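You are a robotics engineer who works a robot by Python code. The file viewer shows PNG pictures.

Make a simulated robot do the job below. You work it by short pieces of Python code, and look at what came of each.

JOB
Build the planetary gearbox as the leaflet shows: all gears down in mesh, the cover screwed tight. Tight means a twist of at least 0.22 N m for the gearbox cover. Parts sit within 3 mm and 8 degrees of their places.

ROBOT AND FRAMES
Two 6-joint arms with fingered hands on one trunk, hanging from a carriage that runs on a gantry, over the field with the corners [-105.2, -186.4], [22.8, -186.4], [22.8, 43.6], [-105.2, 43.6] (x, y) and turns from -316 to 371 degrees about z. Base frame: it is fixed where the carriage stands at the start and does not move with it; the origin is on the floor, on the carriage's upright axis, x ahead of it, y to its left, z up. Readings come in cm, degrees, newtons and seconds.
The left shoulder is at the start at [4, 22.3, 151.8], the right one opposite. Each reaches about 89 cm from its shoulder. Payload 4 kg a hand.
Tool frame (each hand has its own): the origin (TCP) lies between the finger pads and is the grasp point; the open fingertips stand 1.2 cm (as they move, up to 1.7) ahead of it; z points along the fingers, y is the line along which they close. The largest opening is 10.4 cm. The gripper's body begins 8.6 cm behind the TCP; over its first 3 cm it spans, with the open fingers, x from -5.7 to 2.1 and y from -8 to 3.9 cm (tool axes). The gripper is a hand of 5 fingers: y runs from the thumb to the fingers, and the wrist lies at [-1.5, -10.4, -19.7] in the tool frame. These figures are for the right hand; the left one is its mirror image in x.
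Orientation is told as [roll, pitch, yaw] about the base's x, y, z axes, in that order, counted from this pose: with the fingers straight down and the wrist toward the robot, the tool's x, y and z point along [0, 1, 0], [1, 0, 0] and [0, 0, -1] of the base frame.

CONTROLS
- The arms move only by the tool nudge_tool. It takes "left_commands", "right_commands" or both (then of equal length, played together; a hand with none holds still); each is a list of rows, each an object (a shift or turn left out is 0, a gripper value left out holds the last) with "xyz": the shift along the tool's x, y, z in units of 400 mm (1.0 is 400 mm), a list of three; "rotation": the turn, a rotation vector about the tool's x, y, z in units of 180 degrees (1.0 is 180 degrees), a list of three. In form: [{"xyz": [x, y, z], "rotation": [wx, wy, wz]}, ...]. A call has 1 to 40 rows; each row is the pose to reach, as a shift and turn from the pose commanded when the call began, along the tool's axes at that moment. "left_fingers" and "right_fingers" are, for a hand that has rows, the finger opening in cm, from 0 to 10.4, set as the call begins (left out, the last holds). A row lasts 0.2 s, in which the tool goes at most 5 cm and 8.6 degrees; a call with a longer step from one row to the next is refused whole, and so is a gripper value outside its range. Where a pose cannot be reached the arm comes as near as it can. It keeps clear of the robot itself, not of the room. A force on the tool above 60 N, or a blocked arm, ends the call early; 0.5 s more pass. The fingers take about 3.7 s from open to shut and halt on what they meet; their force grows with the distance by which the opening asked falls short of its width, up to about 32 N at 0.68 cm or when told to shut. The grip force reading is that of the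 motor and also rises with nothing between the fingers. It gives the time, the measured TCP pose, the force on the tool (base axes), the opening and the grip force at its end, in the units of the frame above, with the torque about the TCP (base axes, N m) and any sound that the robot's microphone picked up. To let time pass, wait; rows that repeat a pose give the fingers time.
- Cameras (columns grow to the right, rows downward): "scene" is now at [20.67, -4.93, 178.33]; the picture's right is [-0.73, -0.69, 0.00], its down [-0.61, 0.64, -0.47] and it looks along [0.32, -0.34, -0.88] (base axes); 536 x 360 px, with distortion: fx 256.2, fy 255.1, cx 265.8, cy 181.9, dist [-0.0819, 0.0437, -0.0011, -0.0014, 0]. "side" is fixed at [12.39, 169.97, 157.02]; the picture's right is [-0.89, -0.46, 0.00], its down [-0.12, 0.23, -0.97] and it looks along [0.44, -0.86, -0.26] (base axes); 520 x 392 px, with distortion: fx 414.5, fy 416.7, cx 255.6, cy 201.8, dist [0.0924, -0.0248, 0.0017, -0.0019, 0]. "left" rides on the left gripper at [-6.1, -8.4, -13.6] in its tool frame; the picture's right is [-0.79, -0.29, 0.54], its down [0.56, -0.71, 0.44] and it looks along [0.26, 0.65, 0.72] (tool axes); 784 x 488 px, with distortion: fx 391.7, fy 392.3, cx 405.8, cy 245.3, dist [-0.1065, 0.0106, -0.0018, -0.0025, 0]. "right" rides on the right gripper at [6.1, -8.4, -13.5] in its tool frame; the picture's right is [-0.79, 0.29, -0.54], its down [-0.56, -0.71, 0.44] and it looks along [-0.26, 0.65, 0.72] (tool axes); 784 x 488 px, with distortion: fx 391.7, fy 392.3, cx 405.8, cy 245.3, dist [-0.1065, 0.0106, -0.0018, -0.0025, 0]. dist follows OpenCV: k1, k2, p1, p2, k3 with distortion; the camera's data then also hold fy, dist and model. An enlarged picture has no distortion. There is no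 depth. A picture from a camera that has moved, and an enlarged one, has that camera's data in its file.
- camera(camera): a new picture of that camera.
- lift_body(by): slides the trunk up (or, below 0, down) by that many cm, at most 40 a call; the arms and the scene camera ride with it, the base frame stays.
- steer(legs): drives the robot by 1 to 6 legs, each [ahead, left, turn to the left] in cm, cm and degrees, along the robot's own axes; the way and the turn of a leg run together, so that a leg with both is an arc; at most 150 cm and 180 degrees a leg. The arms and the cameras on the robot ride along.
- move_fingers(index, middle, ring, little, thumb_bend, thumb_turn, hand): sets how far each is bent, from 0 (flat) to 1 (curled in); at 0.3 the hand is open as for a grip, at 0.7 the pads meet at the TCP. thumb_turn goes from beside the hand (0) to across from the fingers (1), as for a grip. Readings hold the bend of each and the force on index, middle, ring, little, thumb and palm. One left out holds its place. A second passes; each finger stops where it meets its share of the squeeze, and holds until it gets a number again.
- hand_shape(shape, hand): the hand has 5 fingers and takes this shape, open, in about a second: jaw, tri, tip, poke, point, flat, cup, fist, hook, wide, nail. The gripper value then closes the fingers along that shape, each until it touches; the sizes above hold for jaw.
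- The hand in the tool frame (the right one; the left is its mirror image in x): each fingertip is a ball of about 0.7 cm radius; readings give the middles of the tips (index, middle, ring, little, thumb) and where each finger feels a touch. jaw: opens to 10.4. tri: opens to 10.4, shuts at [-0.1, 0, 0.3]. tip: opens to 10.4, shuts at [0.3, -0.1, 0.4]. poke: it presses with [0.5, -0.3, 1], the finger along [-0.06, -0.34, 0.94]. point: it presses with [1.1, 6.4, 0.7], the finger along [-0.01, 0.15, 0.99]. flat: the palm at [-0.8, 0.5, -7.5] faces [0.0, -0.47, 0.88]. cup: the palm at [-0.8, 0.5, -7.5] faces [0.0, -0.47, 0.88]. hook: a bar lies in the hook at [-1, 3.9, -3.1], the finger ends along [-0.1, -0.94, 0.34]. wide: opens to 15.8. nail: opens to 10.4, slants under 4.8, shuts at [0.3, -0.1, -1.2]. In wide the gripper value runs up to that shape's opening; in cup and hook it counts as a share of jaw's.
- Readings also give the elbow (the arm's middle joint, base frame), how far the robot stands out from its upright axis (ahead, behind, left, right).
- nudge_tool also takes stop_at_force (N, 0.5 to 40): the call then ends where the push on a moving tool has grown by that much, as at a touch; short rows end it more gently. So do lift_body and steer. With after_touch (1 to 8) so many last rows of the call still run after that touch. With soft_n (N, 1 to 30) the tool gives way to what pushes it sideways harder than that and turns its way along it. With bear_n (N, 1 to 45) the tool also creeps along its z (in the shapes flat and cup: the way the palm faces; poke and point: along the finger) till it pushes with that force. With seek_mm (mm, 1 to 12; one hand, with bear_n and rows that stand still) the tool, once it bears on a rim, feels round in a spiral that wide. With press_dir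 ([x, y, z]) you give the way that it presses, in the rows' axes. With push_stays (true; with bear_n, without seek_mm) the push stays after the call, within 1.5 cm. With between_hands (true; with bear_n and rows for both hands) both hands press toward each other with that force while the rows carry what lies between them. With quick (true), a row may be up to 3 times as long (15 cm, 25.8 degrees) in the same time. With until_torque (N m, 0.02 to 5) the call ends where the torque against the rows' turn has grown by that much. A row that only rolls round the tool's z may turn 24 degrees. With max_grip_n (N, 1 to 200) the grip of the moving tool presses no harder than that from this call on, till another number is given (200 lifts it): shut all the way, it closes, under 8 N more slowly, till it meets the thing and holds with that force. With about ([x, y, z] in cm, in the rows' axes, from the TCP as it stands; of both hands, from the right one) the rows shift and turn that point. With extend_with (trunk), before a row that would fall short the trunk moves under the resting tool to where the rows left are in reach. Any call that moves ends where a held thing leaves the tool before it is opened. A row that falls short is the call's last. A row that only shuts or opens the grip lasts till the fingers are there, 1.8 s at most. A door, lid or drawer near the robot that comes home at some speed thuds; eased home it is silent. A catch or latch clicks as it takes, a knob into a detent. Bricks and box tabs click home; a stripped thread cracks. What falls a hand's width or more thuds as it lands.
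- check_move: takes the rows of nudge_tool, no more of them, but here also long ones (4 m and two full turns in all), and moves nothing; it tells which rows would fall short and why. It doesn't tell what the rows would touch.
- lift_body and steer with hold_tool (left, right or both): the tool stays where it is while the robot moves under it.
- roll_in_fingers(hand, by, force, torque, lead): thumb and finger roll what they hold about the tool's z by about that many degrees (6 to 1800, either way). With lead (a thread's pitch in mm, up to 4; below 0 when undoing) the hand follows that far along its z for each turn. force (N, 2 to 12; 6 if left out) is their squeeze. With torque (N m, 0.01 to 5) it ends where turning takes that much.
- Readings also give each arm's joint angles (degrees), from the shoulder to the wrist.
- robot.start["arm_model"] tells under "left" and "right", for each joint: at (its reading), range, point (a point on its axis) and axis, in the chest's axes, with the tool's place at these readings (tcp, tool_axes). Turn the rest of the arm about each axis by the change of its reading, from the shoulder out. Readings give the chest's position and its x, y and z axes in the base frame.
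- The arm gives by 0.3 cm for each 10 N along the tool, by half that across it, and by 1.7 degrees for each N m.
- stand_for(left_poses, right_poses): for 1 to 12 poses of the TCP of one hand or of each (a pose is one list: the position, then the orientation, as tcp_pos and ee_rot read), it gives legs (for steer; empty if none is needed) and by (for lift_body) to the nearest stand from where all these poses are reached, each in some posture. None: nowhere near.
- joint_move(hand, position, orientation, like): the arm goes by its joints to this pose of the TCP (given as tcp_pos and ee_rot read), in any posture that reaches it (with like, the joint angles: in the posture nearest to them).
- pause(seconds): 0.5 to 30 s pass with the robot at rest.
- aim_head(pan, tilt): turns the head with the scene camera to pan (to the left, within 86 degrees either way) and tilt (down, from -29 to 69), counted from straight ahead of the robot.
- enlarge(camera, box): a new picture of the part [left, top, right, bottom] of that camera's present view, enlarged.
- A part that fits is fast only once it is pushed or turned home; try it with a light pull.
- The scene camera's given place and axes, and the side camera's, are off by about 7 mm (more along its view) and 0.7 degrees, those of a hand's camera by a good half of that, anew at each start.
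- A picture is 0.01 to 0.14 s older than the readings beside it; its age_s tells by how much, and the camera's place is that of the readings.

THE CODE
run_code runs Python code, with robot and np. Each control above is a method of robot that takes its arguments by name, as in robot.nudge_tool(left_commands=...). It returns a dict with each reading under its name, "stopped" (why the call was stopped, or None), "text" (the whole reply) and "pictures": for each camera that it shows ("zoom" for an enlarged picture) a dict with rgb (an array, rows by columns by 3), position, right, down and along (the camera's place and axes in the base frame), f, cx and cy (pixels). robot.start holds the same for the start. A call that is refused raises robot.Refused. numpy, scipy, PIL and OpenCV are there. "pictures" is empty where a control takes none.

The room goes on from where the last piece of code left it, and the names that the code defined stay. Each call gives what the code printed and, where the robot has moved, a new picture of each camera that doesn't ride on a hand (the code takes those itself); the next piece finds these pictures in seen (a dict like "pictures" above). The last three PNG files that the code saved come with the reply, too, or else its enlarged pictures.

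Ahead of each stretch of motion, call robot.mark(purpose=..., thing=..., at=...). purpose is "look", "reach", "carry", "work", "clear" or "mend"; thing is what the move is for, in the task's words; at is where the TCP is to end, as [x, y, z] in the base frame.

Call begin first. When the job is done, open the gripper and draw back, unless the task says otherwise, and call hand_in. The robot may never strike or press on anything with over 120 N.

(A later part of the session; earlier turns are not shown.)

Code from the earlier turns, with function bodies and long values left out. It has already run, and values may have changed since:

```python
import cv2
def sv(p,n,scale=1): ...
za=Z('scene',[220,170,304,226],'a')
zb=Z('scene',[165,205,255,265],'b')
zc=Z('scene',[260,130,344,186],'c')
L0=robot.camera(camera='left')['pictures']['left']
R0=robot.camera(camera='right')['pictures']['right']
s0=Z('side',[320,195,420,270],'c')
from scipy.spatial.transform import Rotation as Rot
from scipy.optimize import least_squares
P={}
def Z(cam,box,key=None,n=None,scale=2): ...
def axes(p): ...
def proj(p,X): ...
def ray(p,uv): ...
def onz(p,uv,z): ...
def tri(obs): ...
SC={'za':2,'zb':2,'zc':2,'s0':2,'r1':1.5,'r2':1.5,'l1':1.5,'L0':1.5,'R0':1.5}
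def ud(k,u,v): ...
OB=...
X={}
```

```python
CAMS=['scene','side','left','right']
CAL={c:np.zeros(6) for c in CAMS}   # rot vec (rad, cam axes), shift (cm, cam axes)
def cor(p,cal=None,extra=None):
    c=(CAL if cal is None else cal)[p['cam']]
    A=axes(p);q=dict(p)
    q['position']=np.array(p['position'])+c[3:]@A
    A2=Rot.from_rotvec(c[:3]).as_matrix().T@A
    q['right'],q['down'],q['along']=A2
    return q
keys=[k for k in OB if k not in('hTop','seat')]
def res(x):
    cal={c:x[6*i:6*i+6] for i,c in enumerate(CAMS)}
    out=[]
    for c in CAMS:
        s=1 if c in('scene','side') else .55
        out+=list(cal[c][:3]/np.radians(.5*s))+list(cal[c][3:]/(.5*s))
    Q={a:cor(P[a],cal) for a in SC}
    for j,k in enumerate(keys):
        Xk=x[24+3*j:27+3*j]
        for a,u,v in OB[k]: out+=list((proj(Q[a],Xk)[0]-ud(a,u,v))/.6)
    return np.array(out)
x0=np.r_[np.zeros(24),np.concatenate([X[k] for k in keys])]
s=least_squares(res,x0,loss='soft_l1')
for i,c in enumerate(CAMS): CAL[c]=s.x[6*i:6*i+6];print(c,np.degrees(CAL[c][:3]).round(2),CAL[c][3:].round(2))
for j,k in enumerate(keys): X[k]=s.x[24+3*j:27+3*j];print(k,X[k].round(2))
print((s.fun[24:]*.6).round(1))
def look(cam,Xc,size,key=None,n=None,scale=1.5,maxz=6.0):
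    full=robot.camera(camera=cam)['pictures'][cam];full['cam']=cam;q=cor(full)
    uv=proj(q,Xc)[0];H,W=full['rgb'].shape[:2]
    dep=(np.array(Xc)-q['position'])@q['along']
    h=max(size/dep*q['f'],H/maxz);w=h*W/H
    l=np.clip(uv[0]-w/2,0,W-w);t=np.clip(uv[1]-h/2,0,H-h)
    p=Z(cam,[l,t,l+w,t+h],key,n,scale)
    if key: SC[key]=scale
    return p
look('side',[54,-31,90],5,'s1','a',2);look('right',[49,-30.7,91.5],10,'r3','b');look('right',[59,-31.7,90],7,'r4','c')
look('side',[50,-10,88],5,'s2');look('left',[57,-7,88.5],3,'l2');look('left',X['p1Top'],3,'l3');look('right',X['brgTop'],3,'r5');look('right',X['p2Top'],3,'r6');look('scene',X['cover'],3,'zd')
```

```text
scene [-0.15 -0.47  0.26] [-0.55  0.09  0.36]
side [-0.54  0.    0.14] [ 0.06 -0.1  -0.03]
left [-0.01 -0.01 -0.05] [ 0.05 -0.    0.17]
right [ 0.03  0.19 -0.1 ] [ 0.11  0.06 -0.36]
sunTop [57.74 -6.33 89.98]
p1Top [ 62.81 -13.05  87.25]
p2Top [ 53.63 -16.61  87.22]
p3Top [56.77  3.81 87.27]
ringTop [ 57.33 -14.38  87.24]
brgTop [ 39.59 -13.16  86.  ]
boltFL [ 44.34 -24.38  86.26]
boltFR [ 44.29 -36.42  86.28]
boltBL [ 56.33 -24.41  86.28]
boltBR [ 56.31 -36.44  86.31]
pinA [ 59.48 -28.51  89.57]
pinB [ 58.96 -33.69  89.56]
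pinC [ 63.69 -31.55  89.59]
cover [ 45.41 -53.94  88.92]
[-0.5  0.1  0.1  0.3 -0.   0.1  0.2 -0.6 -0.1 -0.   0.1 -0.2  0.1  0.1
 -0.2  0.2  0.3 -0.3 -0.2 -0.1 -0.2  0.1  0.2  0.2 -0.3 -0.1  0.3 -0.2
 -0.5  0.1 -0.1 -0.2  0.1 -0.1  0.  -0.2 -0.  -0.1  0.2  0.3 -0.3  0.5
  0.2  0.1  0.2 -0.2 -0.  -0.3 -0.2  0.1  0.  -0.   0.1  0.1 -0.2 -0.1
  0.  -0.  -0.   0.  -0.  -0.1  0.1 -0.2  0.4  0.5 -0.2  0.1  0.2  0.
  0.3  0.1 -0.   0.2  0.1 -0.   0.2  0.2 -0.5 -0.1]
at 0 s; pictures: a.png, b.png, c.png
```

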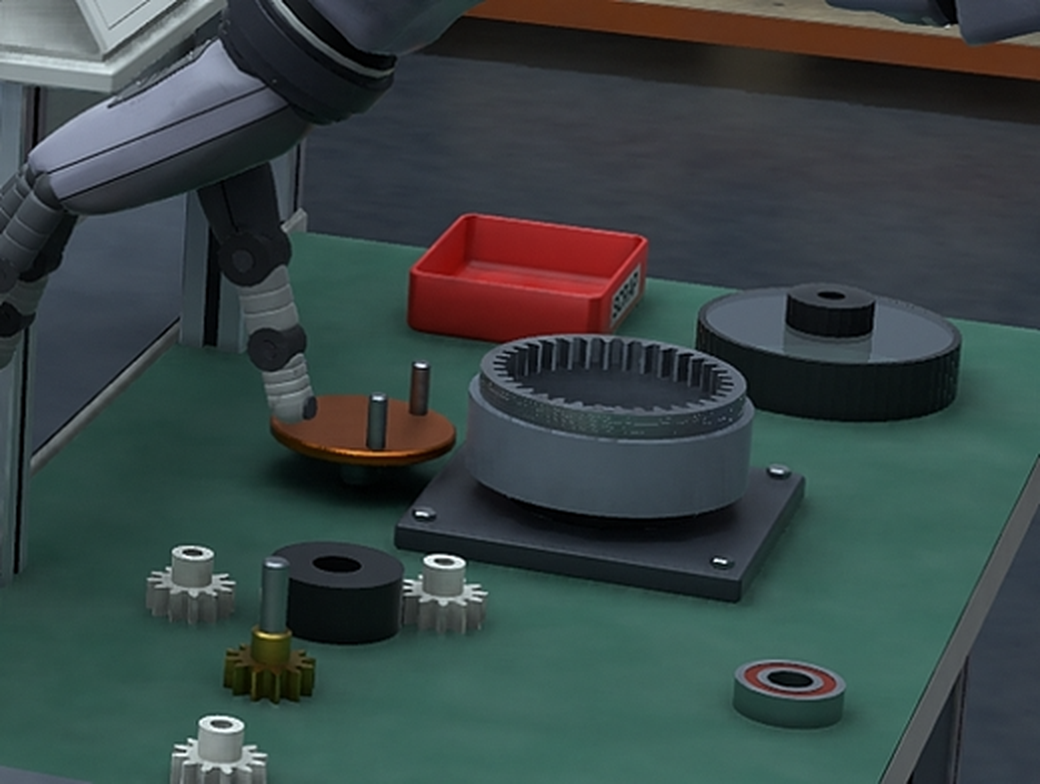

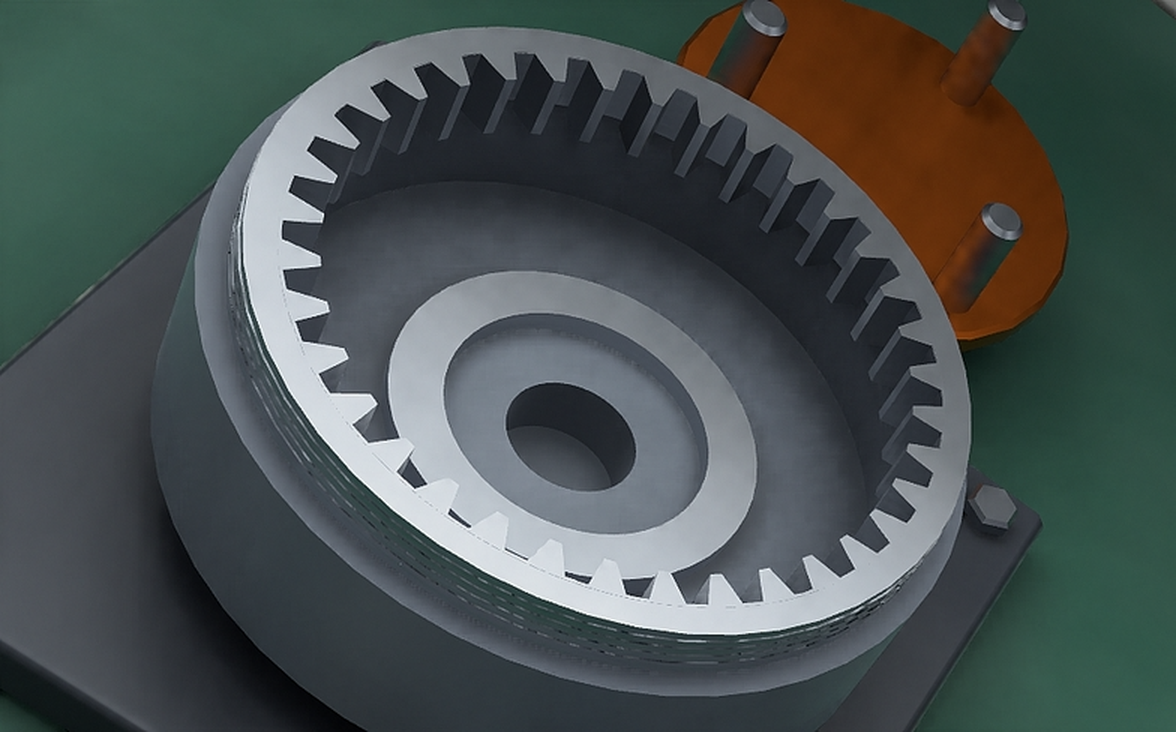

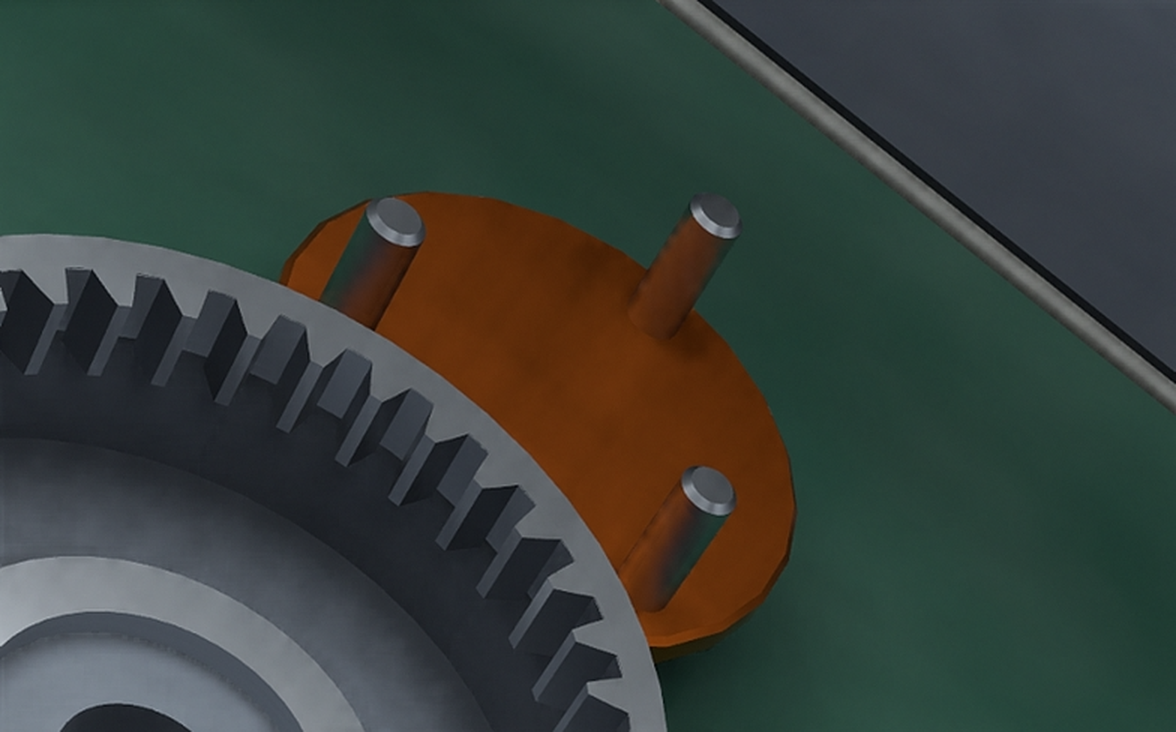

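```python
HC=np.mean([X[k] for k in('boltFL','boltFR','boltBL','boltBR')],0)[:2];print(HC)
def fitzr(k,pts,c,z0):
    q=cor(P[k])
    f=lambda x:[np.linalg.norm(onz(q,ud(k,*p),x[0])[:2]-c)-x[1] for p in pts]
    s=least_squares(f,[z0,2]);return s.x.round(2),np.round(s.fun,2)
print('ring top outer',fitzr('r3',[(500,27),(243,230),(971,430),(740,635),(400,490),(850,165)],HC,91))
print('tooth tips top',fitzr('r3',[(319,258),(348,357),(612,559),(767,568),(914,410),(877,315)],HC,91))
print('tooth tips bot',fitzr('r3',[(488,133),(585,141),(682,176),(767,230),(831,302)],HC,90))
print('boss outer',fitzr('r3',[(525,270),(388,380),(757,460),(625,579),(690,340)],HC,89))
print('boss inner',fitzr('r3',[(540,312),(443,392),(709,450),(610,535),(660,360)],HC,89))
print('pocket floor hole',fitzr('r3',[(555,383),(506,422),(636,452),(588,491)],HC,88))
print('floor',fitzr('r3',[(480,181),(350,203),(700,260),(830,400),(863,490)],HC,88))
print('shoulder',fitzr('r3',[(194,260),(700,696),(400,580),(245,410)],HC,90))
CC=np.mean([X[k] for k in('pinA','pinB','pinC')],0)[:2];print(CC)
print('carrier top',fitzr('r4',[(430,193),(795,500),(660,640),(287,278),(620,255)],CC,87))
print('brg outer',fitzr('r2',[(131,573),(366,590),(240,514),(265,650)],X['brgTop'][:2],86))
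print('brg inner',fitzr('r2',[(203,578),(301,585),(247,553),(257,610)],X['brgTop'][:2],86))
print('brg bottom',fitzr('r2',[(270,677),(370,622),(180,653),(340,661)],X['brgTop'][:2],85))
def zat(k,uv,xy):
    q=cor(P[k]);d=ray(q,ud(k,*uv));o=q['position'];t=((np.array(xy)-o[:2])@d[:2])/(d[:2]@d[:2]);return (o+t*d).round(2)
def front(k,c,r):
    o=cor(P[k])['position'][:2];d=o-np.array(c[:2]);return np.array(c[:2])+r*d/np.linalg.norm(d)
print('brg',zat('s1',(790,700),front('s1',X['brgTop'],2)),zat('s1',(790,728),front('s1',X['brgTop'],2)))
print('pinA bot',zat('s1',(376,449),front('s1',X['pinA'],.4)),'disc',zat('s1',(362,453),front('s1',CC,3.8)),zat('s1',(362,466),front('s1',CC,3.8)),'shaft bot',zat('s1',(361,485),front('s1',CC,.85)))
print('p2 hub',zat('s1',(444,597),front('s1',X['p2Top'],.8)),'sun hub',zat('s1',(272,640),front('s1',X['sunTop'],.75)),zat('s1',(271,668),front('s1',X['sunTop'],.75)))
print('cover',fitzr('s1',[(696,324),(962,340),(826,367),(750,291),(900,297)],X['cover'][:2],87),zat('s1',(823,420),front('s1',X['cover'],5.9)),'knob',fitzr('s1',[(787,293),(875,299),(829,308),(832,284)],X['cover'][:2],89))
sv(P['l2'],'a',1.5);sv(P['l3'],'b',1.5);sv(P['zd'],'c',2)
```

```text
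[ 50.31775898 -30.41252171]
ring top outer (array([91.58,  5.27]), array([-0.13,  0.02,  0.01,  0.19, -0.18,  0.09]))
tooth tips top (array([91.31,  4.27]), array([-0.  , -0.04, -0.04,  0.04,  0.17, -0.13]))
tooth tips bot (array([90.37,  4.17]), array([-0.01, -0.02, -0.02,  0.03,  0.02]))
boss outer (array([88.74,  2.81]), array([ 0.  , -0.04,  0.04,  0.02, -0.02]))
boss inner (array([88.75,  2.03]), array([-0.02, -0.05,  0.03,  0.02,  0.01]))
pocket floor hole (array([88.34,  0.99]), array([-0.02, -0.04,  0.04,  0.02]))
floor (array([88.16,  4.9 ]), array([ 0.06,  0.  , -0.02, -0.05, -0.  ]))
shoulder (array([90.73,  5.74]), array([-0.  ,  0.21, -0.08, -0.13]))
[ 60.70737227 -31.25060823]
carrier top (array([87.3 ,  3.82]), array([ 0.02,  0.03, -0.  , -0.02, -0.03]))
brg outer (array([85.99,  2.03]), array([-0.04,  0.01,  0.02,  0.01]))
brg inner (array([85.97,  0.85]), array([-0.02,  0.01,  0.01,  0.  ]))
brg bottom (array([84.77,  1.99]), array([ 0.  ,  0.01, -0.02,  0.  ]))
brg [ 39.22 -11.2   85.98] [ 39.13 -11.21  84.86]
pinA bot [ 59.32 -28.14  87.4 ] disc [ 59.76 -27.57  87.33] [ 59.73 -27.58  86.76] shaft bot [ 60.41 -30.45  84.87]
p2 hub [ 53.34 -15.85  86.02] sun hub [57.46 -5.63 87.07] [57.44 -5.64 85.93]
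cover (array([87.41,  5.96]), array([-0.11, -0.16,  0.17, -0.34,  0.45])) [ 44.36 -48.13  84.87] knob (array([88.85,  1.9 ]), array([-0.05,  0.06,  0.  , -0.01]))
at 0 s; pictures: a.png, b.png, c.png
```

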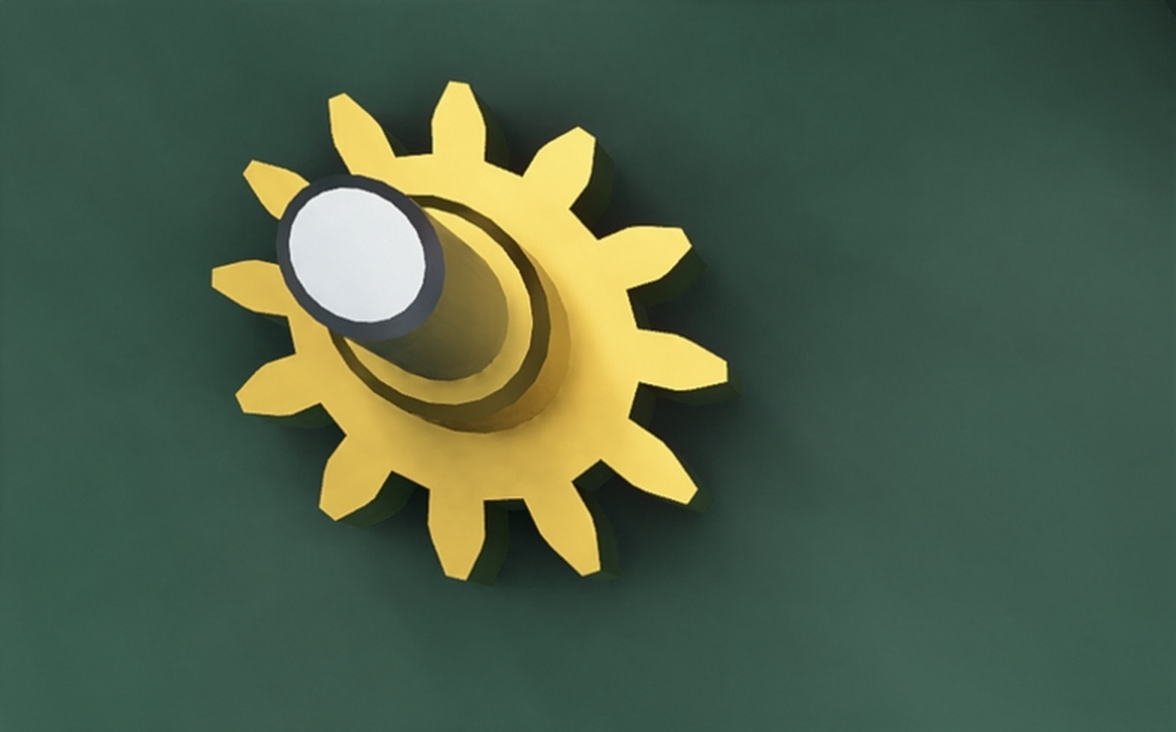

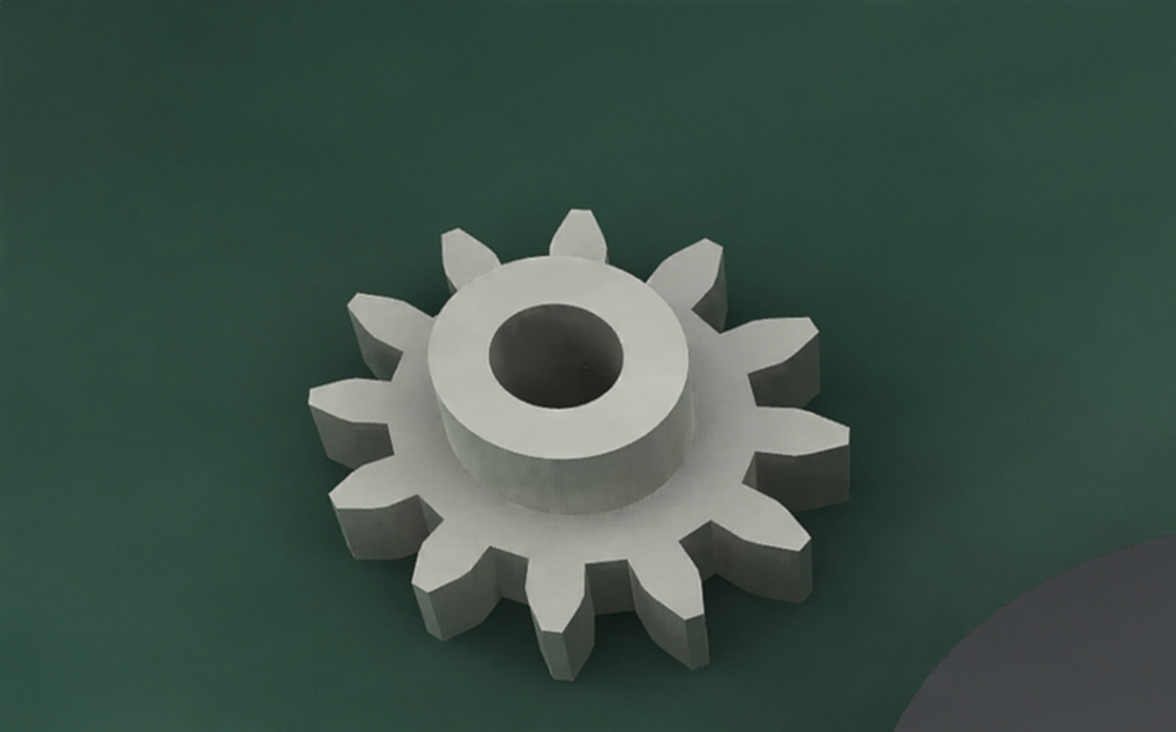

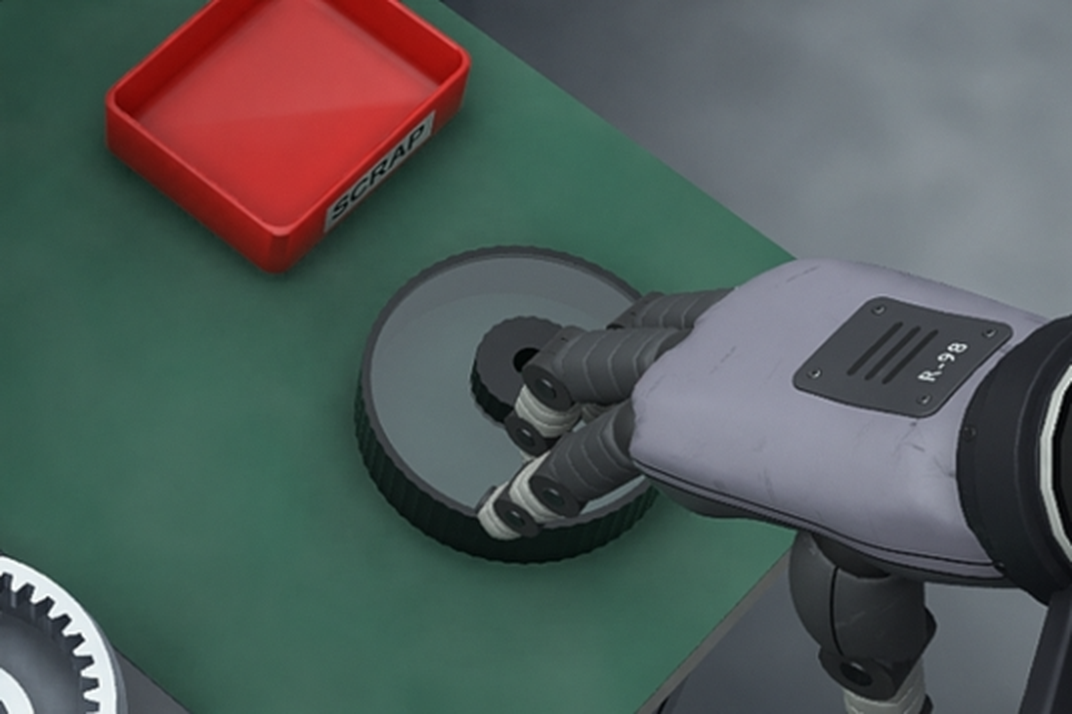

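```python
AM=robot.start['arm_model']
R0m=np.array([[0,1,0],[1,0,0],[0,0,-1.]]).T
def Rof(rpy): return Rot.from_euler('xyz',rpy,degrees=True).as_matrix()@R0m
def rpyof(R): return Rot.from_matrix(R@R0m.T).as_euler('xyz',degrees=True)
def fk(h,q):
    m=AM[h];R=np.eye(3);t=np.zeros(3);pts=[]
    for i in range(7):
        a=np.array(m['axis'][i]);p=np.array(m['point'][i]);pts.append(R@p+t)
        if not a.any(): continue
        Ri=cv2.Rodrigues(a/np.linalg.norm(a)*np.radians(q[i]-m['at'][i]))[0]
        t=t+R@(p-Ri@p);R=R@Ri
    return R@np.array(m['tcp'])+t,R@np.array(m['tool_axes']).T,pts
ID=[0,1,3,4,5,6]
def ik(h,pos,R,q0,chest):
    def f(x):
        q=np.zeros(7);q[ID]=x;p,Rr,_=fk(h,q)
        return np.r_[p+chest-pos,30*cv2.Rodrigues(Rr@R.T)[0].ravel()]
    s=least_squares(f,np.array(q0,float)[ID],method='lm',max_nfev=300);q=np.zeros(7);q[ID]=s.x
    rg=np.array(AM[h]['range'])[ID];mar=np.minimum(s.x-rg[:,0],rg[:,1]-s.x).min()
    return q,np.linalg.norm(s.fun),mar
np.set_printoptions(suppress=True,linewidth=160)
def track(h,poses,q0,ch):
    q=np.array(q0,float)
    for nm,p,yaw in poses:
        q,e,m=ik(h,np.array(p,float),Rof([0,0,yaw]),q,np.array(ch));print(h,nm,yaw,q.round(0),round(e,2),round(m))
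for ch in ([8,-28,151.8],[5,-28,140]):
    print(ch)
    track('left',[('start',[62,-2.5,98],0),('brg',[39.6,-13,86],0),('brg',[39.6,-13,86],-30),('H',[50.3,-30.4,92],-30),('H',[50.3,-30.4,92],-66),('H',[50.3,-30.4,92],0),('H',[50.3,-30.4,92],20),('C',[63.7,-31.5,89],-6),('p1',[62.8,-13,87],0),('p3',[56.8,3.8,87],0)],AM['left']['at'],ch)
    track('right',[('cov',[45.4,-54,88],0),('cov',[45.4,-54,88],45),('H',[50.3,-30.4,95],45),('H',[50.3,-30.4,95],90),('H',[50.3,-30.4,95],120),('H',[50.3,-30.4,95],45),('H',[50.3,-30.4,95],0),('H',[50.3,-30.4,95],-30),('H',[50.3,-30.4,95],-60)],AM['right']['at'],ch)
S0=robot.start['pictures']['scene'];S0['cam']='scene';D0=robot.start['pictures']['side'];D0['cam']='side'
print('post1',onz(cor(P['r2']),ud('r2',1005,233),84.82),'post2',onz(cor(P['R0']),ud('R0',645,272),84.82))
Z('side',[270,115,400,235],'s3','a',2);SC['s3']=2
Z('scene',[140,95,290,200],'ze','b',2);SC['ze']=2
```

```text
[8, -28, 151.8]
left start 0 [   9.   15.    0.   82.  197.   55. -183.] 0.0 -33
left brg 0 [ -23.    1.    0.   94.  181.   33. -180.] 0.0 -17
left brg -30 [ -20.    6.    0.   85.  218.   36. -232.] 0.0 -60
left H -30 [  -5.  -17.    0.   82.  185.   46. -219.] 0.0 -47
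left H -66 [   5.  -12.    0.   71.  205.   62. -256.] 0.0 -84
left H 0 [  -9.  -26.    0.   87.  153.   42. -178.] 0.0 -6
left H 20 [  -8.  -32.    0.   86.  129.   45. -148.] 0.0 -9
left C -6 [  24.  -17.    0.   44.  156.   33. -168.] 0.0 4
left p1 0 [  15.    0.    0.   56.  181.   34. -180.] 0.0 -17
left p3 0 [   5.   19.    0.   62.  212.   32. -197.] 0.0 -48
right cov 0 [-16.  -2.   0.  92.  -2. -40.  -0.] 0.0 21
right cov 45 [-10.  11.   0.  92.  41. -58. -55.] 0.0 34
right H 45 [ -3. -28.   0.  92.   1. -64. -53.] 0.0 -5
right H 90 [ 10. -20.   0.  81.  17. -89. -87.] 0.0 3
right H 120 [  20.  -20.    0.   66.   16. -101. -109.] 0.0 3
right H 45 [ -3. -28.   0.  92.   1. -64. -53.] 0.0 -5
right H 0 [-10. -37.   0.  84. -42. -39.   6.] 0.0 -14
right H -30 [ -8. -38.   0.  73. -75. -45.  61.] 0.0 -15
right H -60 [  0. -38.   0.  61. -82. -66.  95.] 0.0 -15
[5, -28, 140]
left start 0 [  17.   18.    0.   93.  198.   74. -179.] 0.0 -34
left brg 0 [ -23.    1.    0.  116.  181.   56. -179.] 0.0 -17
left brg -30 [ -19.   11.    0.  109.  209.   57. -212.] 0.0 -45
left H -30 [  -2.  -23.    0.  100.  178.   67. -217.] 0.0 -45
left H -66 [   8.  -14.    0.   89.  200.   81. -246.] 0.0 -74
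left H 0 [  -8.  -35.    0.  104.  151.   57. -190.] 0.0 -18
left H 20 [  -9.  -43.    0.  103.  129.   55. -166.] 0.0 -20
left C -6 [  22.  -20.    0.   68.  160.   54. -178.] 0.0 -6
left p1 0 [  16.    1.    0.   78.  181.   57. -180.] 0.0 -17
left p3 0 [   6.   25.    0.   83.  207.   53. -183.] 0.0 -43
right cov 0 [-13.  -2.   0. 112.  -2. -62.  -1.] 0.0 21
right cov 45 [ -8.  14.   0. 111.  38. -73. -41.] 0.0 33
right H 45 [  3. -35.   0. 105.  -7. -82. -52.] 0.0 -12
right H 90 [  16.  -24.    0.   94.   14. -107.  -79.] 0.0 -1
right H 120 [  25.  -23.    0.   81.   16. -119. -101.] 0.0 -4
right H 45 [  3. -35.   0. 105.  -7. -82. -52.] 0.0 -12
right H 0 [ -6. -49.   0.  99. -44. -53.  -9.] 0.0 -26
right H -30 [ -6. -51.   0.  88. -74. -53.  40.] 0.0 -28
right H -60 [  2. -48.   0.  76. -84. -73.  78.] 0.0 -25
post1 [ 70.47529574 -14.70363055  84.82      ] post2 [ 70.09968475 -47.61029494  84.82      ]
at 0 s; pictures: a.png, b.png
```

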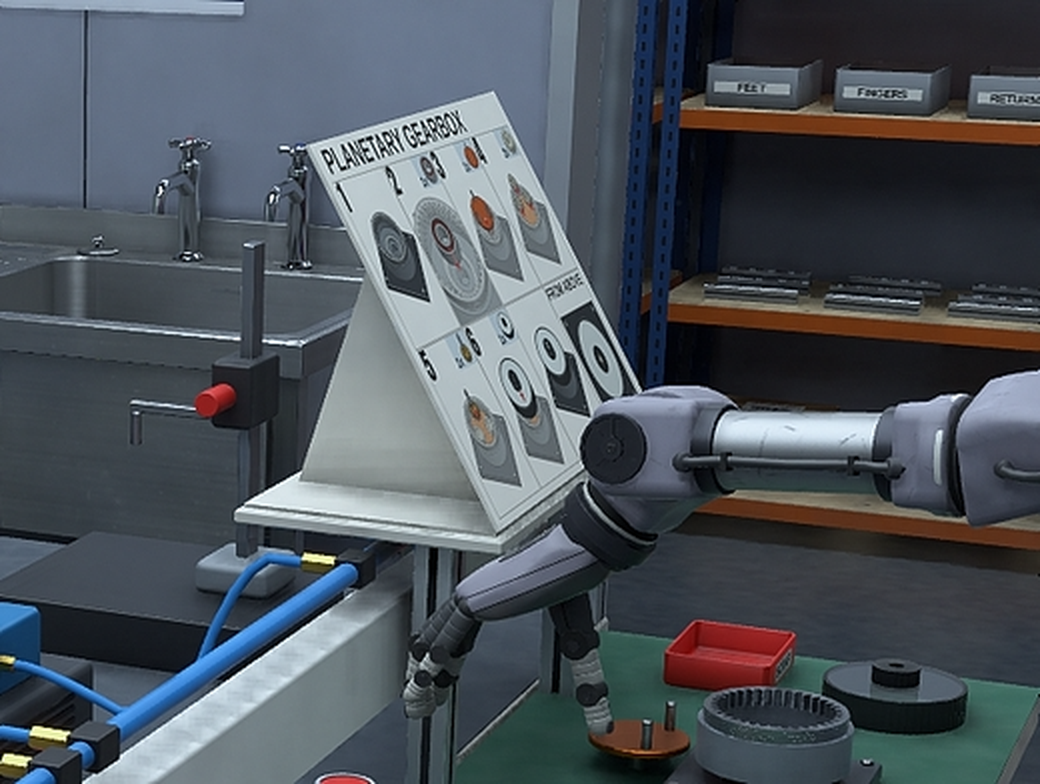

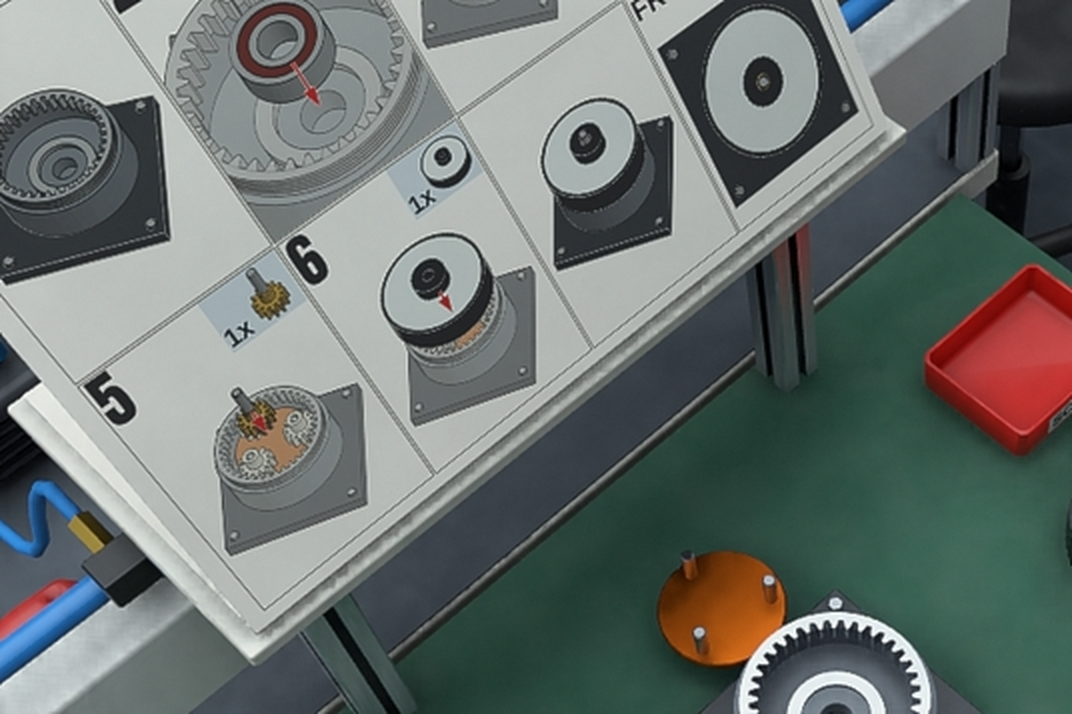

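```python
def T2(*o): return tri([(cor(P[a]),ud(a,u,v)) for a,u,v in o])
P['S0']=S0;P['D0']=D0;SC['S0']=SC['D0']=1
print('shelf',T2(('ze',253,660),('s3',500,546)))
print('button',T2(('S0',109,263),('D0',307,236)),T2(('S0',109,337),('D0',333,272)))
poses=[('brg',[39.6,-13,86],0),('H',[50.3,-30.4,92],0),('C',[63.7,-31.5,89],-6),('p1',[62.8,-13,87],-25),('p2',[53.6,-16.6,87],-52),('p3',[56.8,3.8,87],20),('sun',[57.7,-6.3,89],0),('cov',[45.4,-54,88],20),('H',[50.3,-30.4,95],70),('H',[50.3,-30.4,95],0),('H',[50.3,-30.4,95],-40),('H',[50.3,-30.4,95],-80)]
def evalstand(x,y,hd,z,show=False):
    Rz=Rot.from_euler('z',hd,degrees=True).as_matrix();ms=[]
    for nm,p,yaw in poses:
        q,e,m=ik('right',Rz.T@(np.array(p)-[x,y,z]),Rz.T@Rof([0,0,yaw]),[0,0,0,80,np.clip(yaw-hd,-60,60)*.7,-50,-np.clip(yaw-hd,-60,60)],np.zeros(3))
        ms.append(round(m) if e<.05 else -99)
        if show: print(nm,yaw,q.round(0),round(e,2),round(m))
    return ms
for st in [(0,0,0,151.8),(0,0,0,142),(0,10,0,142),(0,14,0,142),(5,12,0,145),(0,0,15,146),(0,0,20,146),(0,5,15,146),(0,8,10,144),(3,5,15,151.8),(5,0,20,151.8)]:
    print(st,evalstand(*st))
evalstand(0,12,0,142,True);evalstand(0,5,15,146,True)
```

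```text
shelf (array([ 65.74925313,  -8.62550731, 107.45472264]), [0.02, 0.02])
button (array([66.46368969, 19.61681741, 98.42583094]), [0.28, 0.28]) (array([51.11158969, 33.21278767, 91.69154558]), [0.32, 0.32])
(0, 0, 0, 151.8) [4, 28, -99, -99, 7, -99, 4, 39, 34, 28, 19, 15]
(0, 0, 0, 142) [-3, 29, 27, 6, 3, -7, -2, 64, 23, 29, 18, 14]
(0, 10, 0, 142) [15, 46, 37, 15, 13, 2, 9, 34, 25, 44, 34, 25]
(0, 14, 0, 142) [23, 51, 40, 19, 18, 7, 14, -99, 24, 48, 41, 26]
(5, 12, 0, 145) [19, 47, 40, 16, 15, 3, 11, -99, 30, 42, 39, 27]
(0, 0, 15, 146) [11, 42, 42, 18, 15, 6, 12, 42, 48, 37, 36, 19]
(0, 0, 20, 146) [14, 40, 48, 23, 19, 10, 17, 32, 46, 35, 39, 16]
(0, 5, 15, 146) [19, 44, 48, 23, 21, 11, 18, 51, 50, 39, 42, 20]
(0, 8, 10, 144) [20, 45, 46, 22, 20, 9, 17, 47, 40, 40, 42, 21]
(3, 5, 15, 151.8) [19, 47, 45, 23, 21, 11, 18, -83, 53, 44, 42, 29]
(5, 0, 20, 151.8) [14, 39, 45, 21, 18, 8, 15, 37, 44, 37, 38, 25]
brg 0 [-15.  -4.   0. 106.  -3. -55.  -1.] 0.0 19
H 0 [  3.  25.   0.  93.  25. -59.   2.] 0.0 48
C -6 [ 33.  16.   0.  48.  17. -46.  -6.] 0.0 39
p1 -25 [ 27.  -6.   0.  53. -28. -49.  39.] 0.0 17
p2 -52 [ 14.  -7.   0.  70. -40. -64.  64.] 0.0 16
p3 20 [ 17. -19.   0.  70.  -7. -53. -18.] 0.0 4
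sun 0 [ 16. -11.   0.  76. -13. -55.   3.] 0.0 12
cov 20 [ 36.  45.   0.  22.  76. -59. -81.] 0.74 20
H 70 [ 23.  33.   0.  72.  67. -90. -77.] 0.0 25
H 0 [  3.  28.   0.  98.  26. -63.   4.] 0.0 46
H -40 [  7.  15.   0.  94. -10. -73.  43.] 0.0 38
H -80 [ 16.   7.   0.  81. -30. -89.  77.] 0.0 26
brg 0 [-23.  -4.   0. 102. -16. -44.  20.] 0.0 19
H 0 [-18.  33.   0. 100.  15. -46.  28.] 0.0 44
C -6 [ 12.  25.   0.  65.  15. -43.  15.] 0.0 48
p1 -25 [ 17.   0.   0.  59. -30. -50.  54.] 0.0 23
p2 -52 [  5.  -2.   0.  73. -39. -68.  79.] 0.0 21
p3 20 [ 12. -12.   0.  71. -12. -46.  -1.] 0.0 11
sun 0 [  8.  -5.   0.  79. -17. -51.  21.] 0.0 18
cov 20 [-15.  58.   0.  56. 110. -36. -66.] 0.0 51
H 70 [ -6.  50.   0.  89.  83. -65. -65.] 0.0 50
H 0 [-20.  38.   0. 105.  16. -49.  32.] 0.0 39
H -40 [-11.  23.   0. 102. -11. -72.  65.] 0.0 42
H -80 [  2.  15.   0.  90. -22. -95.  93.] 0.0 20
at 0 s; pictures: none, as the robot has not moved
```

```python
from scipy.spatial.transform import Slerp
ST=robot.start
CMD={}
def sync(h,r=None):
    r=r or ST;CMD[h]=(np.array(r[h+'_tcp_pos'],float),Rof(r[h+'_ee_rot']))
sync('left');sync('right')
def asR(o):
    o=np.array(o,float)
    return o if o.shape==(3,3) else (Rof([0,0,float(o)]) if o.ndim==0 else Rof(o))
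def plan(h,wps,v=3.5,w=7.0,blend=2.0,minrows=2,start=None):
    """smooth path through waypoints [(pos,orientation)], corners rounded; v cm and w deg per row at most"""
    p0,R0=start or CMD[h]
    V=[np.r_[p0,0,0,0]]+[np.r_[np.array(p,float),np.degrees(Rot.from_matrix(asR(o)@R0.T).as_rotvec())] for p,o in wps]
    pts=[V[0]]
    for i in range(1,len(V)-1):
        a,b,c=V[i-1],V[i],V[i+1]
        fa=min(.5,blend/max(np.linalg.norm((a-b)[:3]),1e-6));fc=min(.5,blend/max(np.linalg.norm((c-b)[:3]),1e-6))
        A=b+(a-b)*fa;C=b+(c-b)*fc
        pts+=[(1-t)**2*A+2*t*(1-t)*b+t*t*C for t in np.linspace(0,1,9)]
    pts=np.array(pts+[V[-1]]);d=np.diff(pts,axis=0)
    s=np.r_[0,np.cumsum(np.maximum(np.linalg.norm(d[:,:3],axis=1)/v,np.linalg.norm(d[:,3:],axis=1)/w)+1e-9)]
    n=minrows
    while True:
        k=np.arange(n);vel=np.minimum(1,np.minimum((k+1)/3,(n-k)/4))
        if vel.sum()>=s[-1] or n>=40: break
        n+=1
    u=np.cumsum(vel)/vel.sum()*s[-1]
    Q=np.array([np.interp(u,s,pts[:,j]) for j in range(6)]).T
    return [(q[:3],Rot.from_rotvec(np.radians(q[3:])).as_matrix()@R0) for q in Q]
def rows(h,poses):
    p0,R0=CMD[h]
    return [{'xyz':(R0.T@(p-p0)/40).tolist(),'rotation':(Rot.from_matrix(R0.T@R).as_rotvec()/np.pi).tolist()} for p,R in poses]
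def brief(r,h='right'):
    print('t',r['time_s'],'stop',r['stopped'],'| pos',r[h+'_tcp_pos'],'rot',r[h+'_ee_rot'],'F',r[h+'_wrist_force'],'T',r[h+'_torque'],'gap',r[h+'_finger_gap'],'grip',r[h+'_grasp_force'],'ff',r[h+'_finger forces'])
    for l in r['text'].split('\n'):
        if not l.startswith(('left_','right_','time_s','trunk','robot x','stands out','chest','head pan')): print('  >',l)
def run(h,poses,fingers=None,**kw):
    global ST
    a={h+'_commands':rows(h,poses)}
    if fingers is not None: a[h+'_fingers']=fingers
    r=robot.nudge_tool(**a,**kw);ST=r
    if r['stopped'] or 'bear_n' in kw or 'soft_n' in kw: sync(h,r)
    else: CMD[h]=poses[-1]
    brief(r,h);print('   cmd',CMD[h][0].round(2),rpyof(CMD[h][1]).round(1));return r
def go(wps,fingers=None,h='right',v=3.5,w=7.0,blend=2.0,minrows=2,**kw):
    return run(h,plan(h,wps,v,w,blend,minrows),fingers,**kw)
def chk(wps,h='right',**k):
    print(robot.check_move(**{h+'_commands':rows(h,plan(h,wps,**k))})['text'])
evalstand(4,1,20,151.8,True)
q=AM['left']['at']
for p,R in plan('left',[([51,10,116],18)]):
    q,e,m=ik('left',p,R,q,np.array([0,0,151.8]));print(p.round(1),q.round(0),round(m))
chk([([51,10,116],18)],'left')
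```

```text
brg 0 [-27.  -7.   0.  90. -32. -30.  37.] 0.0 16
H 0 [-26.  26.   0.  96.   2. -37.  37.] 0.0 40
C -6 [  2.  23.   0.  66.   8. -35.  27.] 0.0 46
p1 -25 [ 11.  -0.   0.  55. -38. -45.  67.] 0.0 23
p2 -52 [ -0.  -4.   0.  68. -44. -63.  91.] 0.0 19
p3 20 [  7. -13.   0.  63. -20. -34.  10.] 0.0 10
sun 0 [  1.  -6.   0.  73. -26. -42.  33.] 0.0 17
cov 20 [-26.  54.   0.  56. 126. -27. -79.] 0.0 38
H 70 [-20.  49.   0.  93.  83. -51. -65.] 0.0 46
H 0 [-29.  30.   0. 103.   3. -41.  40.] 0.0 37
H -40 [-20.  18.   0.  99. -20. -65.  75.] 0.0 41
H -80 [ -8.  12.   0.  90. -25. -90. 103.] 0.0 25
[61.7 -2.  98.9] [  29.  -18.    0.   56.  156.   50. -166.] 5
[ 60.7  -0.8 100.5] [  25.  -18.    0.   65.  156.   55. -168.] 4
[ 59.2   0.8 102.9] [  21.  -19.    0.   76.  156.   61. -169.] 3
[ 57.7   2.5 105.3] [  17.  -20.    0.   85.  155.   66. -171.] 1
[ 56.2   4.2 107.7] [  15.  -20.    0.   93.  154.   71. -172.] 0
[ 54.7   5.8 110. ] [  13.  -20.    0.  101.  154.   76. -172.] 0
[ 53.2   7.5 112.4] [  11.  -21.    0.  108.  153.   81. -173.] -1
[ 52.1   8.7 114.2] [  10.  -21.    0.  113.  152.   85. -174.] -2
[ 51.4   9.6 115.4] [  10.  -20.    0.  116.  151.   87. -174.] -2
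[ 51.  10. 116.] [  10.  -20.    0.  117.  151.   88. -174.] -2
left hand would fall short: row 1, 2, 3, 4, 5, 6, 7, 8, 9, 10 (row 1: the arm would meet the robot's body; short by 1.1 cm and 1.0 degrees; no clear posture reaches the last pose from here; it does with the tool turned by [-5.0, 14.0, 0.0] degrees about the base axes; with extend_with the robot looks for a place from which the rows are in reach)
left fingertips at the last pose, as now bent (base frame): [[56.9, 10.8, 115.7], [56.3, 12.9, 115.6], [55.7, 14.8, 116.0], [54.6, 17.0, 117.8], [45.4, 8.3, 115.8]]
at 0 s; pictures: scene, side
```

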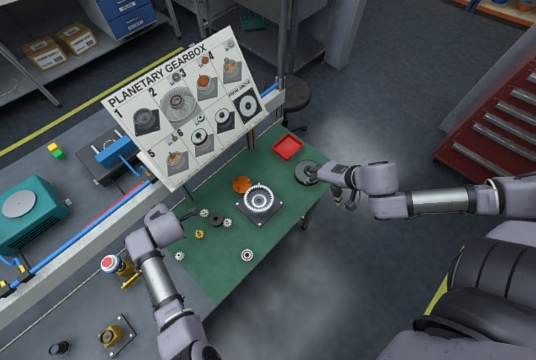

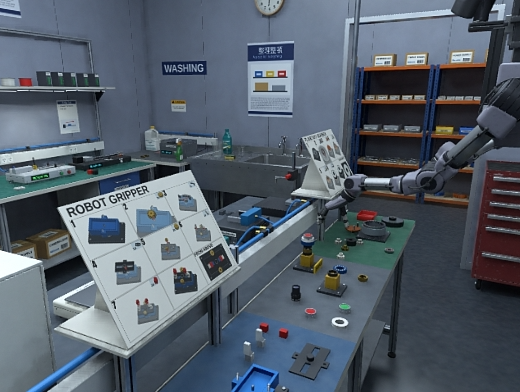

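```python
def chk1(h,p,R,full=False):
    t=robot.check_move(**{h+'_commands':rows(h,[(np.array(p,float),R)])})['text'].split('\n')[0]
    return t if full else ('short' not in t)
CH0=np.array(ST['chest position'])
for j1 in(-30,-15,0,15,30):
    o=[]
    for j2 in(-15,-10,-5,0,5,10):
        p,R,_=fk('right',[j1,j2,0,85,0,-45,10]);o.append((j2,chk1('right',p+CH0,R)))
    print(j1,o)
for q in ([20,-5,0,95,160,75,-160],[15,0,0,100,160,70,-165],[25,-8,0,95,158,80,-168],[10,0,0,105,156,70,-165]):
    p,R,_=fk('left',q);print(q,(p+CH0).round(1),rpyof(R).round(0),chk1('left',p+CH0,R,True))
print(robot.stand_for(right_poses=[list(p)+[0,0,y] for n,p,y in poses])['text'])
```

```text
-30 [(-15, False), (-10, True), (-5, True), (0, True), (5, True), (10, True)]
-15 [(-15, False), (-10, True), (-5, True), (0, True), (5, True), (10, True)]
0 [(-15, False), (-10, True), (-5, True), (0, True), (5, True), (10, True)]
15 [(-15, False), (-10, True), (-5, True), (0, True), (5, True), (10, True)]
30 [(-15, True), (-10, True), (-5, True), (0, True), (5, True), (10, True)]
[20, -5, 0, 95, 160, 75, -160] [ 60.5  16.4 110.9] [ 0. -6. 22.] left hand would fall short: row 1 (row 1: the arm would meet the robot's body; short by 22.7 cm and 22.0 degrees; another posture of the arm reaches the last pose; with extend_with the robot looks for a place from which the rows are in reach)
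[15, 0, 0, 100, 160, 70, -165] [ 59.2  21.6 110.5] [  7. -12.  18.] left hand would fall short: row 1 (row 1: the arm would meet the robot's body; short by 27.1 cm and 23.0 degrees; another posture of the arm reaches the last pose; with extend_with the robot looks for a place from which the rows are in reach)
[25, -8, 0, 95, 158, 80, -168] [ 61.9  14.6 114.9] [ 4. -5. 16.] left hand would fall short: row 1 (row 1: the arm would meet the robot's body; short by 23.9 cm and 17.0 degrees; another posture of the arm reaches the last pose; with extend_with the robot looks for a place from which the rows are in reach)
[10, 0, 0, 105, 156, 70, -165] [ 56.4  23.2 109.6] [ 11. -13.  19.] left hand would fall short: row 1 (row 1: the arm would meet the robot's body; short by 28.7 cm and 25.0 degrees; another posture of the arm reaches the last pose; with extend_with the robot looks for a place from which the rows are in reach)
legs: [[7.5, 0.0, 0.0], [0.0, 0.0, 30.0]]
by: 0.0
at 0 s; pictures: scene, side
```

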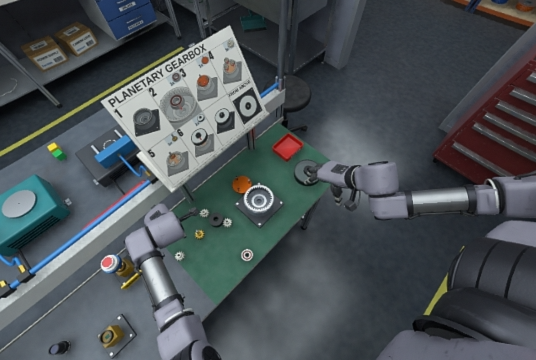

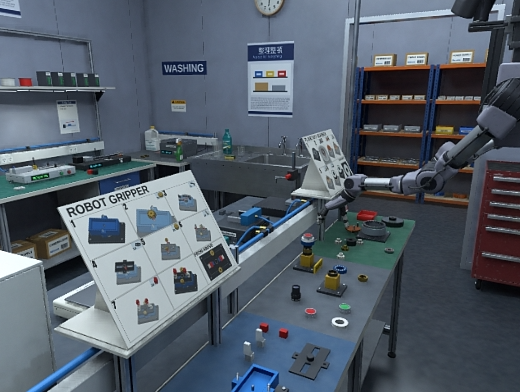

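```python
def jpath(h,q0,q1,n=6):
    q0=np.array(q0,float);q1=np.array(q1,float);pa,Ra,_=fk(h,q0);Rc=np.array(ST['chest axes']).T
    out=[]
    for t in np.linspace(0,1,n+1)[1:]:
        p,R,_=fk(h,q0+(q1-q0)*t);out.append((CMD[h][0]+Rc@(p-pa),Rc@R@Ra.T@Rc.T@CMD[h][1]))
    return out
qL=AM['left']['at']
for q in ([31,-8,0,85,158,75,-165],[25,-8,0,95,158,80,-168],[20,-8,0,100,158,80,-168],[35,-14,0,75,155,70,-165],[31,-12,0,70,155,47,-165],[15,-8,0,108,158,80,-168]):
    w=jpath('left',qL,q);print(q,w[-1][0].round(1),rpyof(w[-1][1]).round(0));chk(w,'left')
for st in [(6,0,28,151.8),(7.5,0,30,151.8),(5,2,26,151.8)]:
    print(st);evalstand(*st,True)
```

```text
[31, -8, 0, 85, 158, 75, -165] [ 66.   13.6 115.2] [ 3. -6. 16.]
every row is in reach
left fingertips at the last pose, as now bent (base frame): [[71.9, 14.2, 115.5], [71.4, 16.3, 115.5], [70.7, 18.3, 116.0], [69.5, 20.3, 117.8], [60.4, 12.0, 114.3]]
[25, -8, 0, 95, 158, 80, -168] [ 61.8  14.6 115. ] [ 4. -5. 16.]
every row is in reach
left fingertips at the last pose, as now bent (base frame): [[67.7, 15.3, 115.1], [67.2, 17.3, 115.2], [66.6, 19.3, 115.7], [65.4, 21.3, 117.6], [56.2, 13.0, 114.3]]
[20, -8, 0, 100, 158, 80, -168] [ 59.2  15.  113.6] [ 4. -5. 17.]
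every row is in reach
left fingertips at the last pose, as now bent (base frame): [[65.1, 15.7, 113.7], [64.6, 17.8, 113.8], [63.9, 19.7, 114.3], [62.7, 21.8, 116.2], [53.6, 13.3, 112.9]]
[35, -14, 0, 75, 155, 70, -165] [ 67.7   6.8 114.2] [ 2. -5. 12.]
every row is in reach
left fingertips at the last pose, as now bent (base frame): [[73.6, 7.0, 114.4], [73.3, 9.1, 114.4], [72.8, 11.1, 114.9], [71.8, 13.3, 116.7], [62.0, 5.7, 113.5]]
[31, -12, 0, 70, 155, 47, -165] [ 70.8   7.3 110.9] [  2. -19.   7.]
every row is in reach
left fingertips at the last pose, as now bent (base frame): [[76.5, 6.9, 112.5], [76.4, 9.0, 112.5], [76.0, 11.1, 112.9], [74.7, 13.3, 114.6], [65.3, 6.7, 108.8]]
[15, -8, 0, 108, 158, 80, -168] [ 56.8  15.7 114.6] [ 2. -7. 18.]
every row is in reach
left fingertips at the last pose, as now bent (base frame): [[62.7, 16.6, 115.0], [62.1, 18.6, 115.0], [61.4, 20.6, 115.4], [60.1, 22.6, 117.3], [51.3, 14.0, 113.6]]
(6, 0, 28, 151.8)
brg 0 [-34.  -6.   0.  92. -42. -29.  55.] 0.0 17
H 0 [-39.  31.   0.  98. -11. -31.  62.] 0.0 27
C -6 [-13.  30.   0.  75.   4. -33.  46.] 0.0 53
p1 -25 [  1.   4.   0.  67. -34. -50.  72.] 0.0 27
p2 -52 [ -8.  -0.   0.  77. -40. -67.  96.] 0.0 23
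p3 20 [ -0. -10.   0.  72. -22. -36.  18.] 0.0 13
sun 0 [ -7.  -2.   0.  81. -27. -44.  41.] 0.0 21
cov 20 [-39.  43.   0.  45. -12.  32.  59.] 0.0 27
H 70 [-41.  62.   0. 100.  98. -28. -65.] 0.0 25
H 0 [-43.  36.   0. 105. -10. -35.  67.] 0.0 23
H -40 [-33.  23.   0. 105. -19. -66.  89.] 0.0 33
H -80 [-19.  18.   0.  99. -17. -94. 113.] 0.0 21
(7.5, 0, 30, 151.8)
brg 0 [-37.  -6.   0.  92. -46. -27.  62.] 0.0 17
H 0 [-44.  32.   0.  99. -17. -30.  71.] 0.0 22
C -6 [-19.  31.   0.  78.   1. -32.  53.] 0.0 47
p1 -25 [ -3.   5.   0.  71. -33. -51.  74.] 0.0 28
p2 -52 [-12.   0.   0.  80. -40. -68.  98.] 0.0 23
p3 20 [ -4.  -9.   0.  75. -22. -36.  20.] 0.0 14
sun 0 [-10.  -2.   0.  84. -28. -44.  44.] 0.0 21
cov 20 [-44.  42.   0.  48.  -4.  31.  53.] 0.0 22
H 70 [-49.  67.   0. 102. 107. -19. -70.] 0.0 17
H 0 [-49.  37.   0. 105. -17. -33.  76.] 0.0 17
H -40 [-38.  24.   0. 107. -20. -65.  94.] 0.0 28
H -80 [-24.  19.   0. 102. -16. -94. 117.] 0.0 21
(5, 2, 26, 151.8)
brg 0 [-33.  -3.   0.  92. -36. -29.  51.] 0.0 20
H 0 [-37.  33.   0.  96.  -6. -31.  57.] 0.0 29
C -6 [ -9.  30.   0.  71.   8. -32.  39.] 0.0 53
p1 -25 [  3.   5.   0.  64. -32. -48.  70.] 0.0 28
p2 -52 [ -7.   1.   0.  75. -39. -65.  94.] 0.0 24
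p3 20 [  1.  -9.   0.  71. -18. -36.  14.] 0.0 14
sun 0 [ -5.  -1.   0.  80. -24. -43.  38.] 0.0 22
cov 20 [-30.  44.   0.  34. -21.  39.  63.] 0.0 32
H 70 [-98. 120.   0.  95.  88.  42. -16.] 0.0 -32
H 0 [-41.  38.   0. 103.  -6. -34.  63.] 0.0 25
H -40 [-31.  25.   0. 103. -16. -64.  87.] 0.0 35
H -80 [-17.  19.   0.  97. -16. -92. 111.] 0.0 23
at 0 s; pictures: scene, side
```

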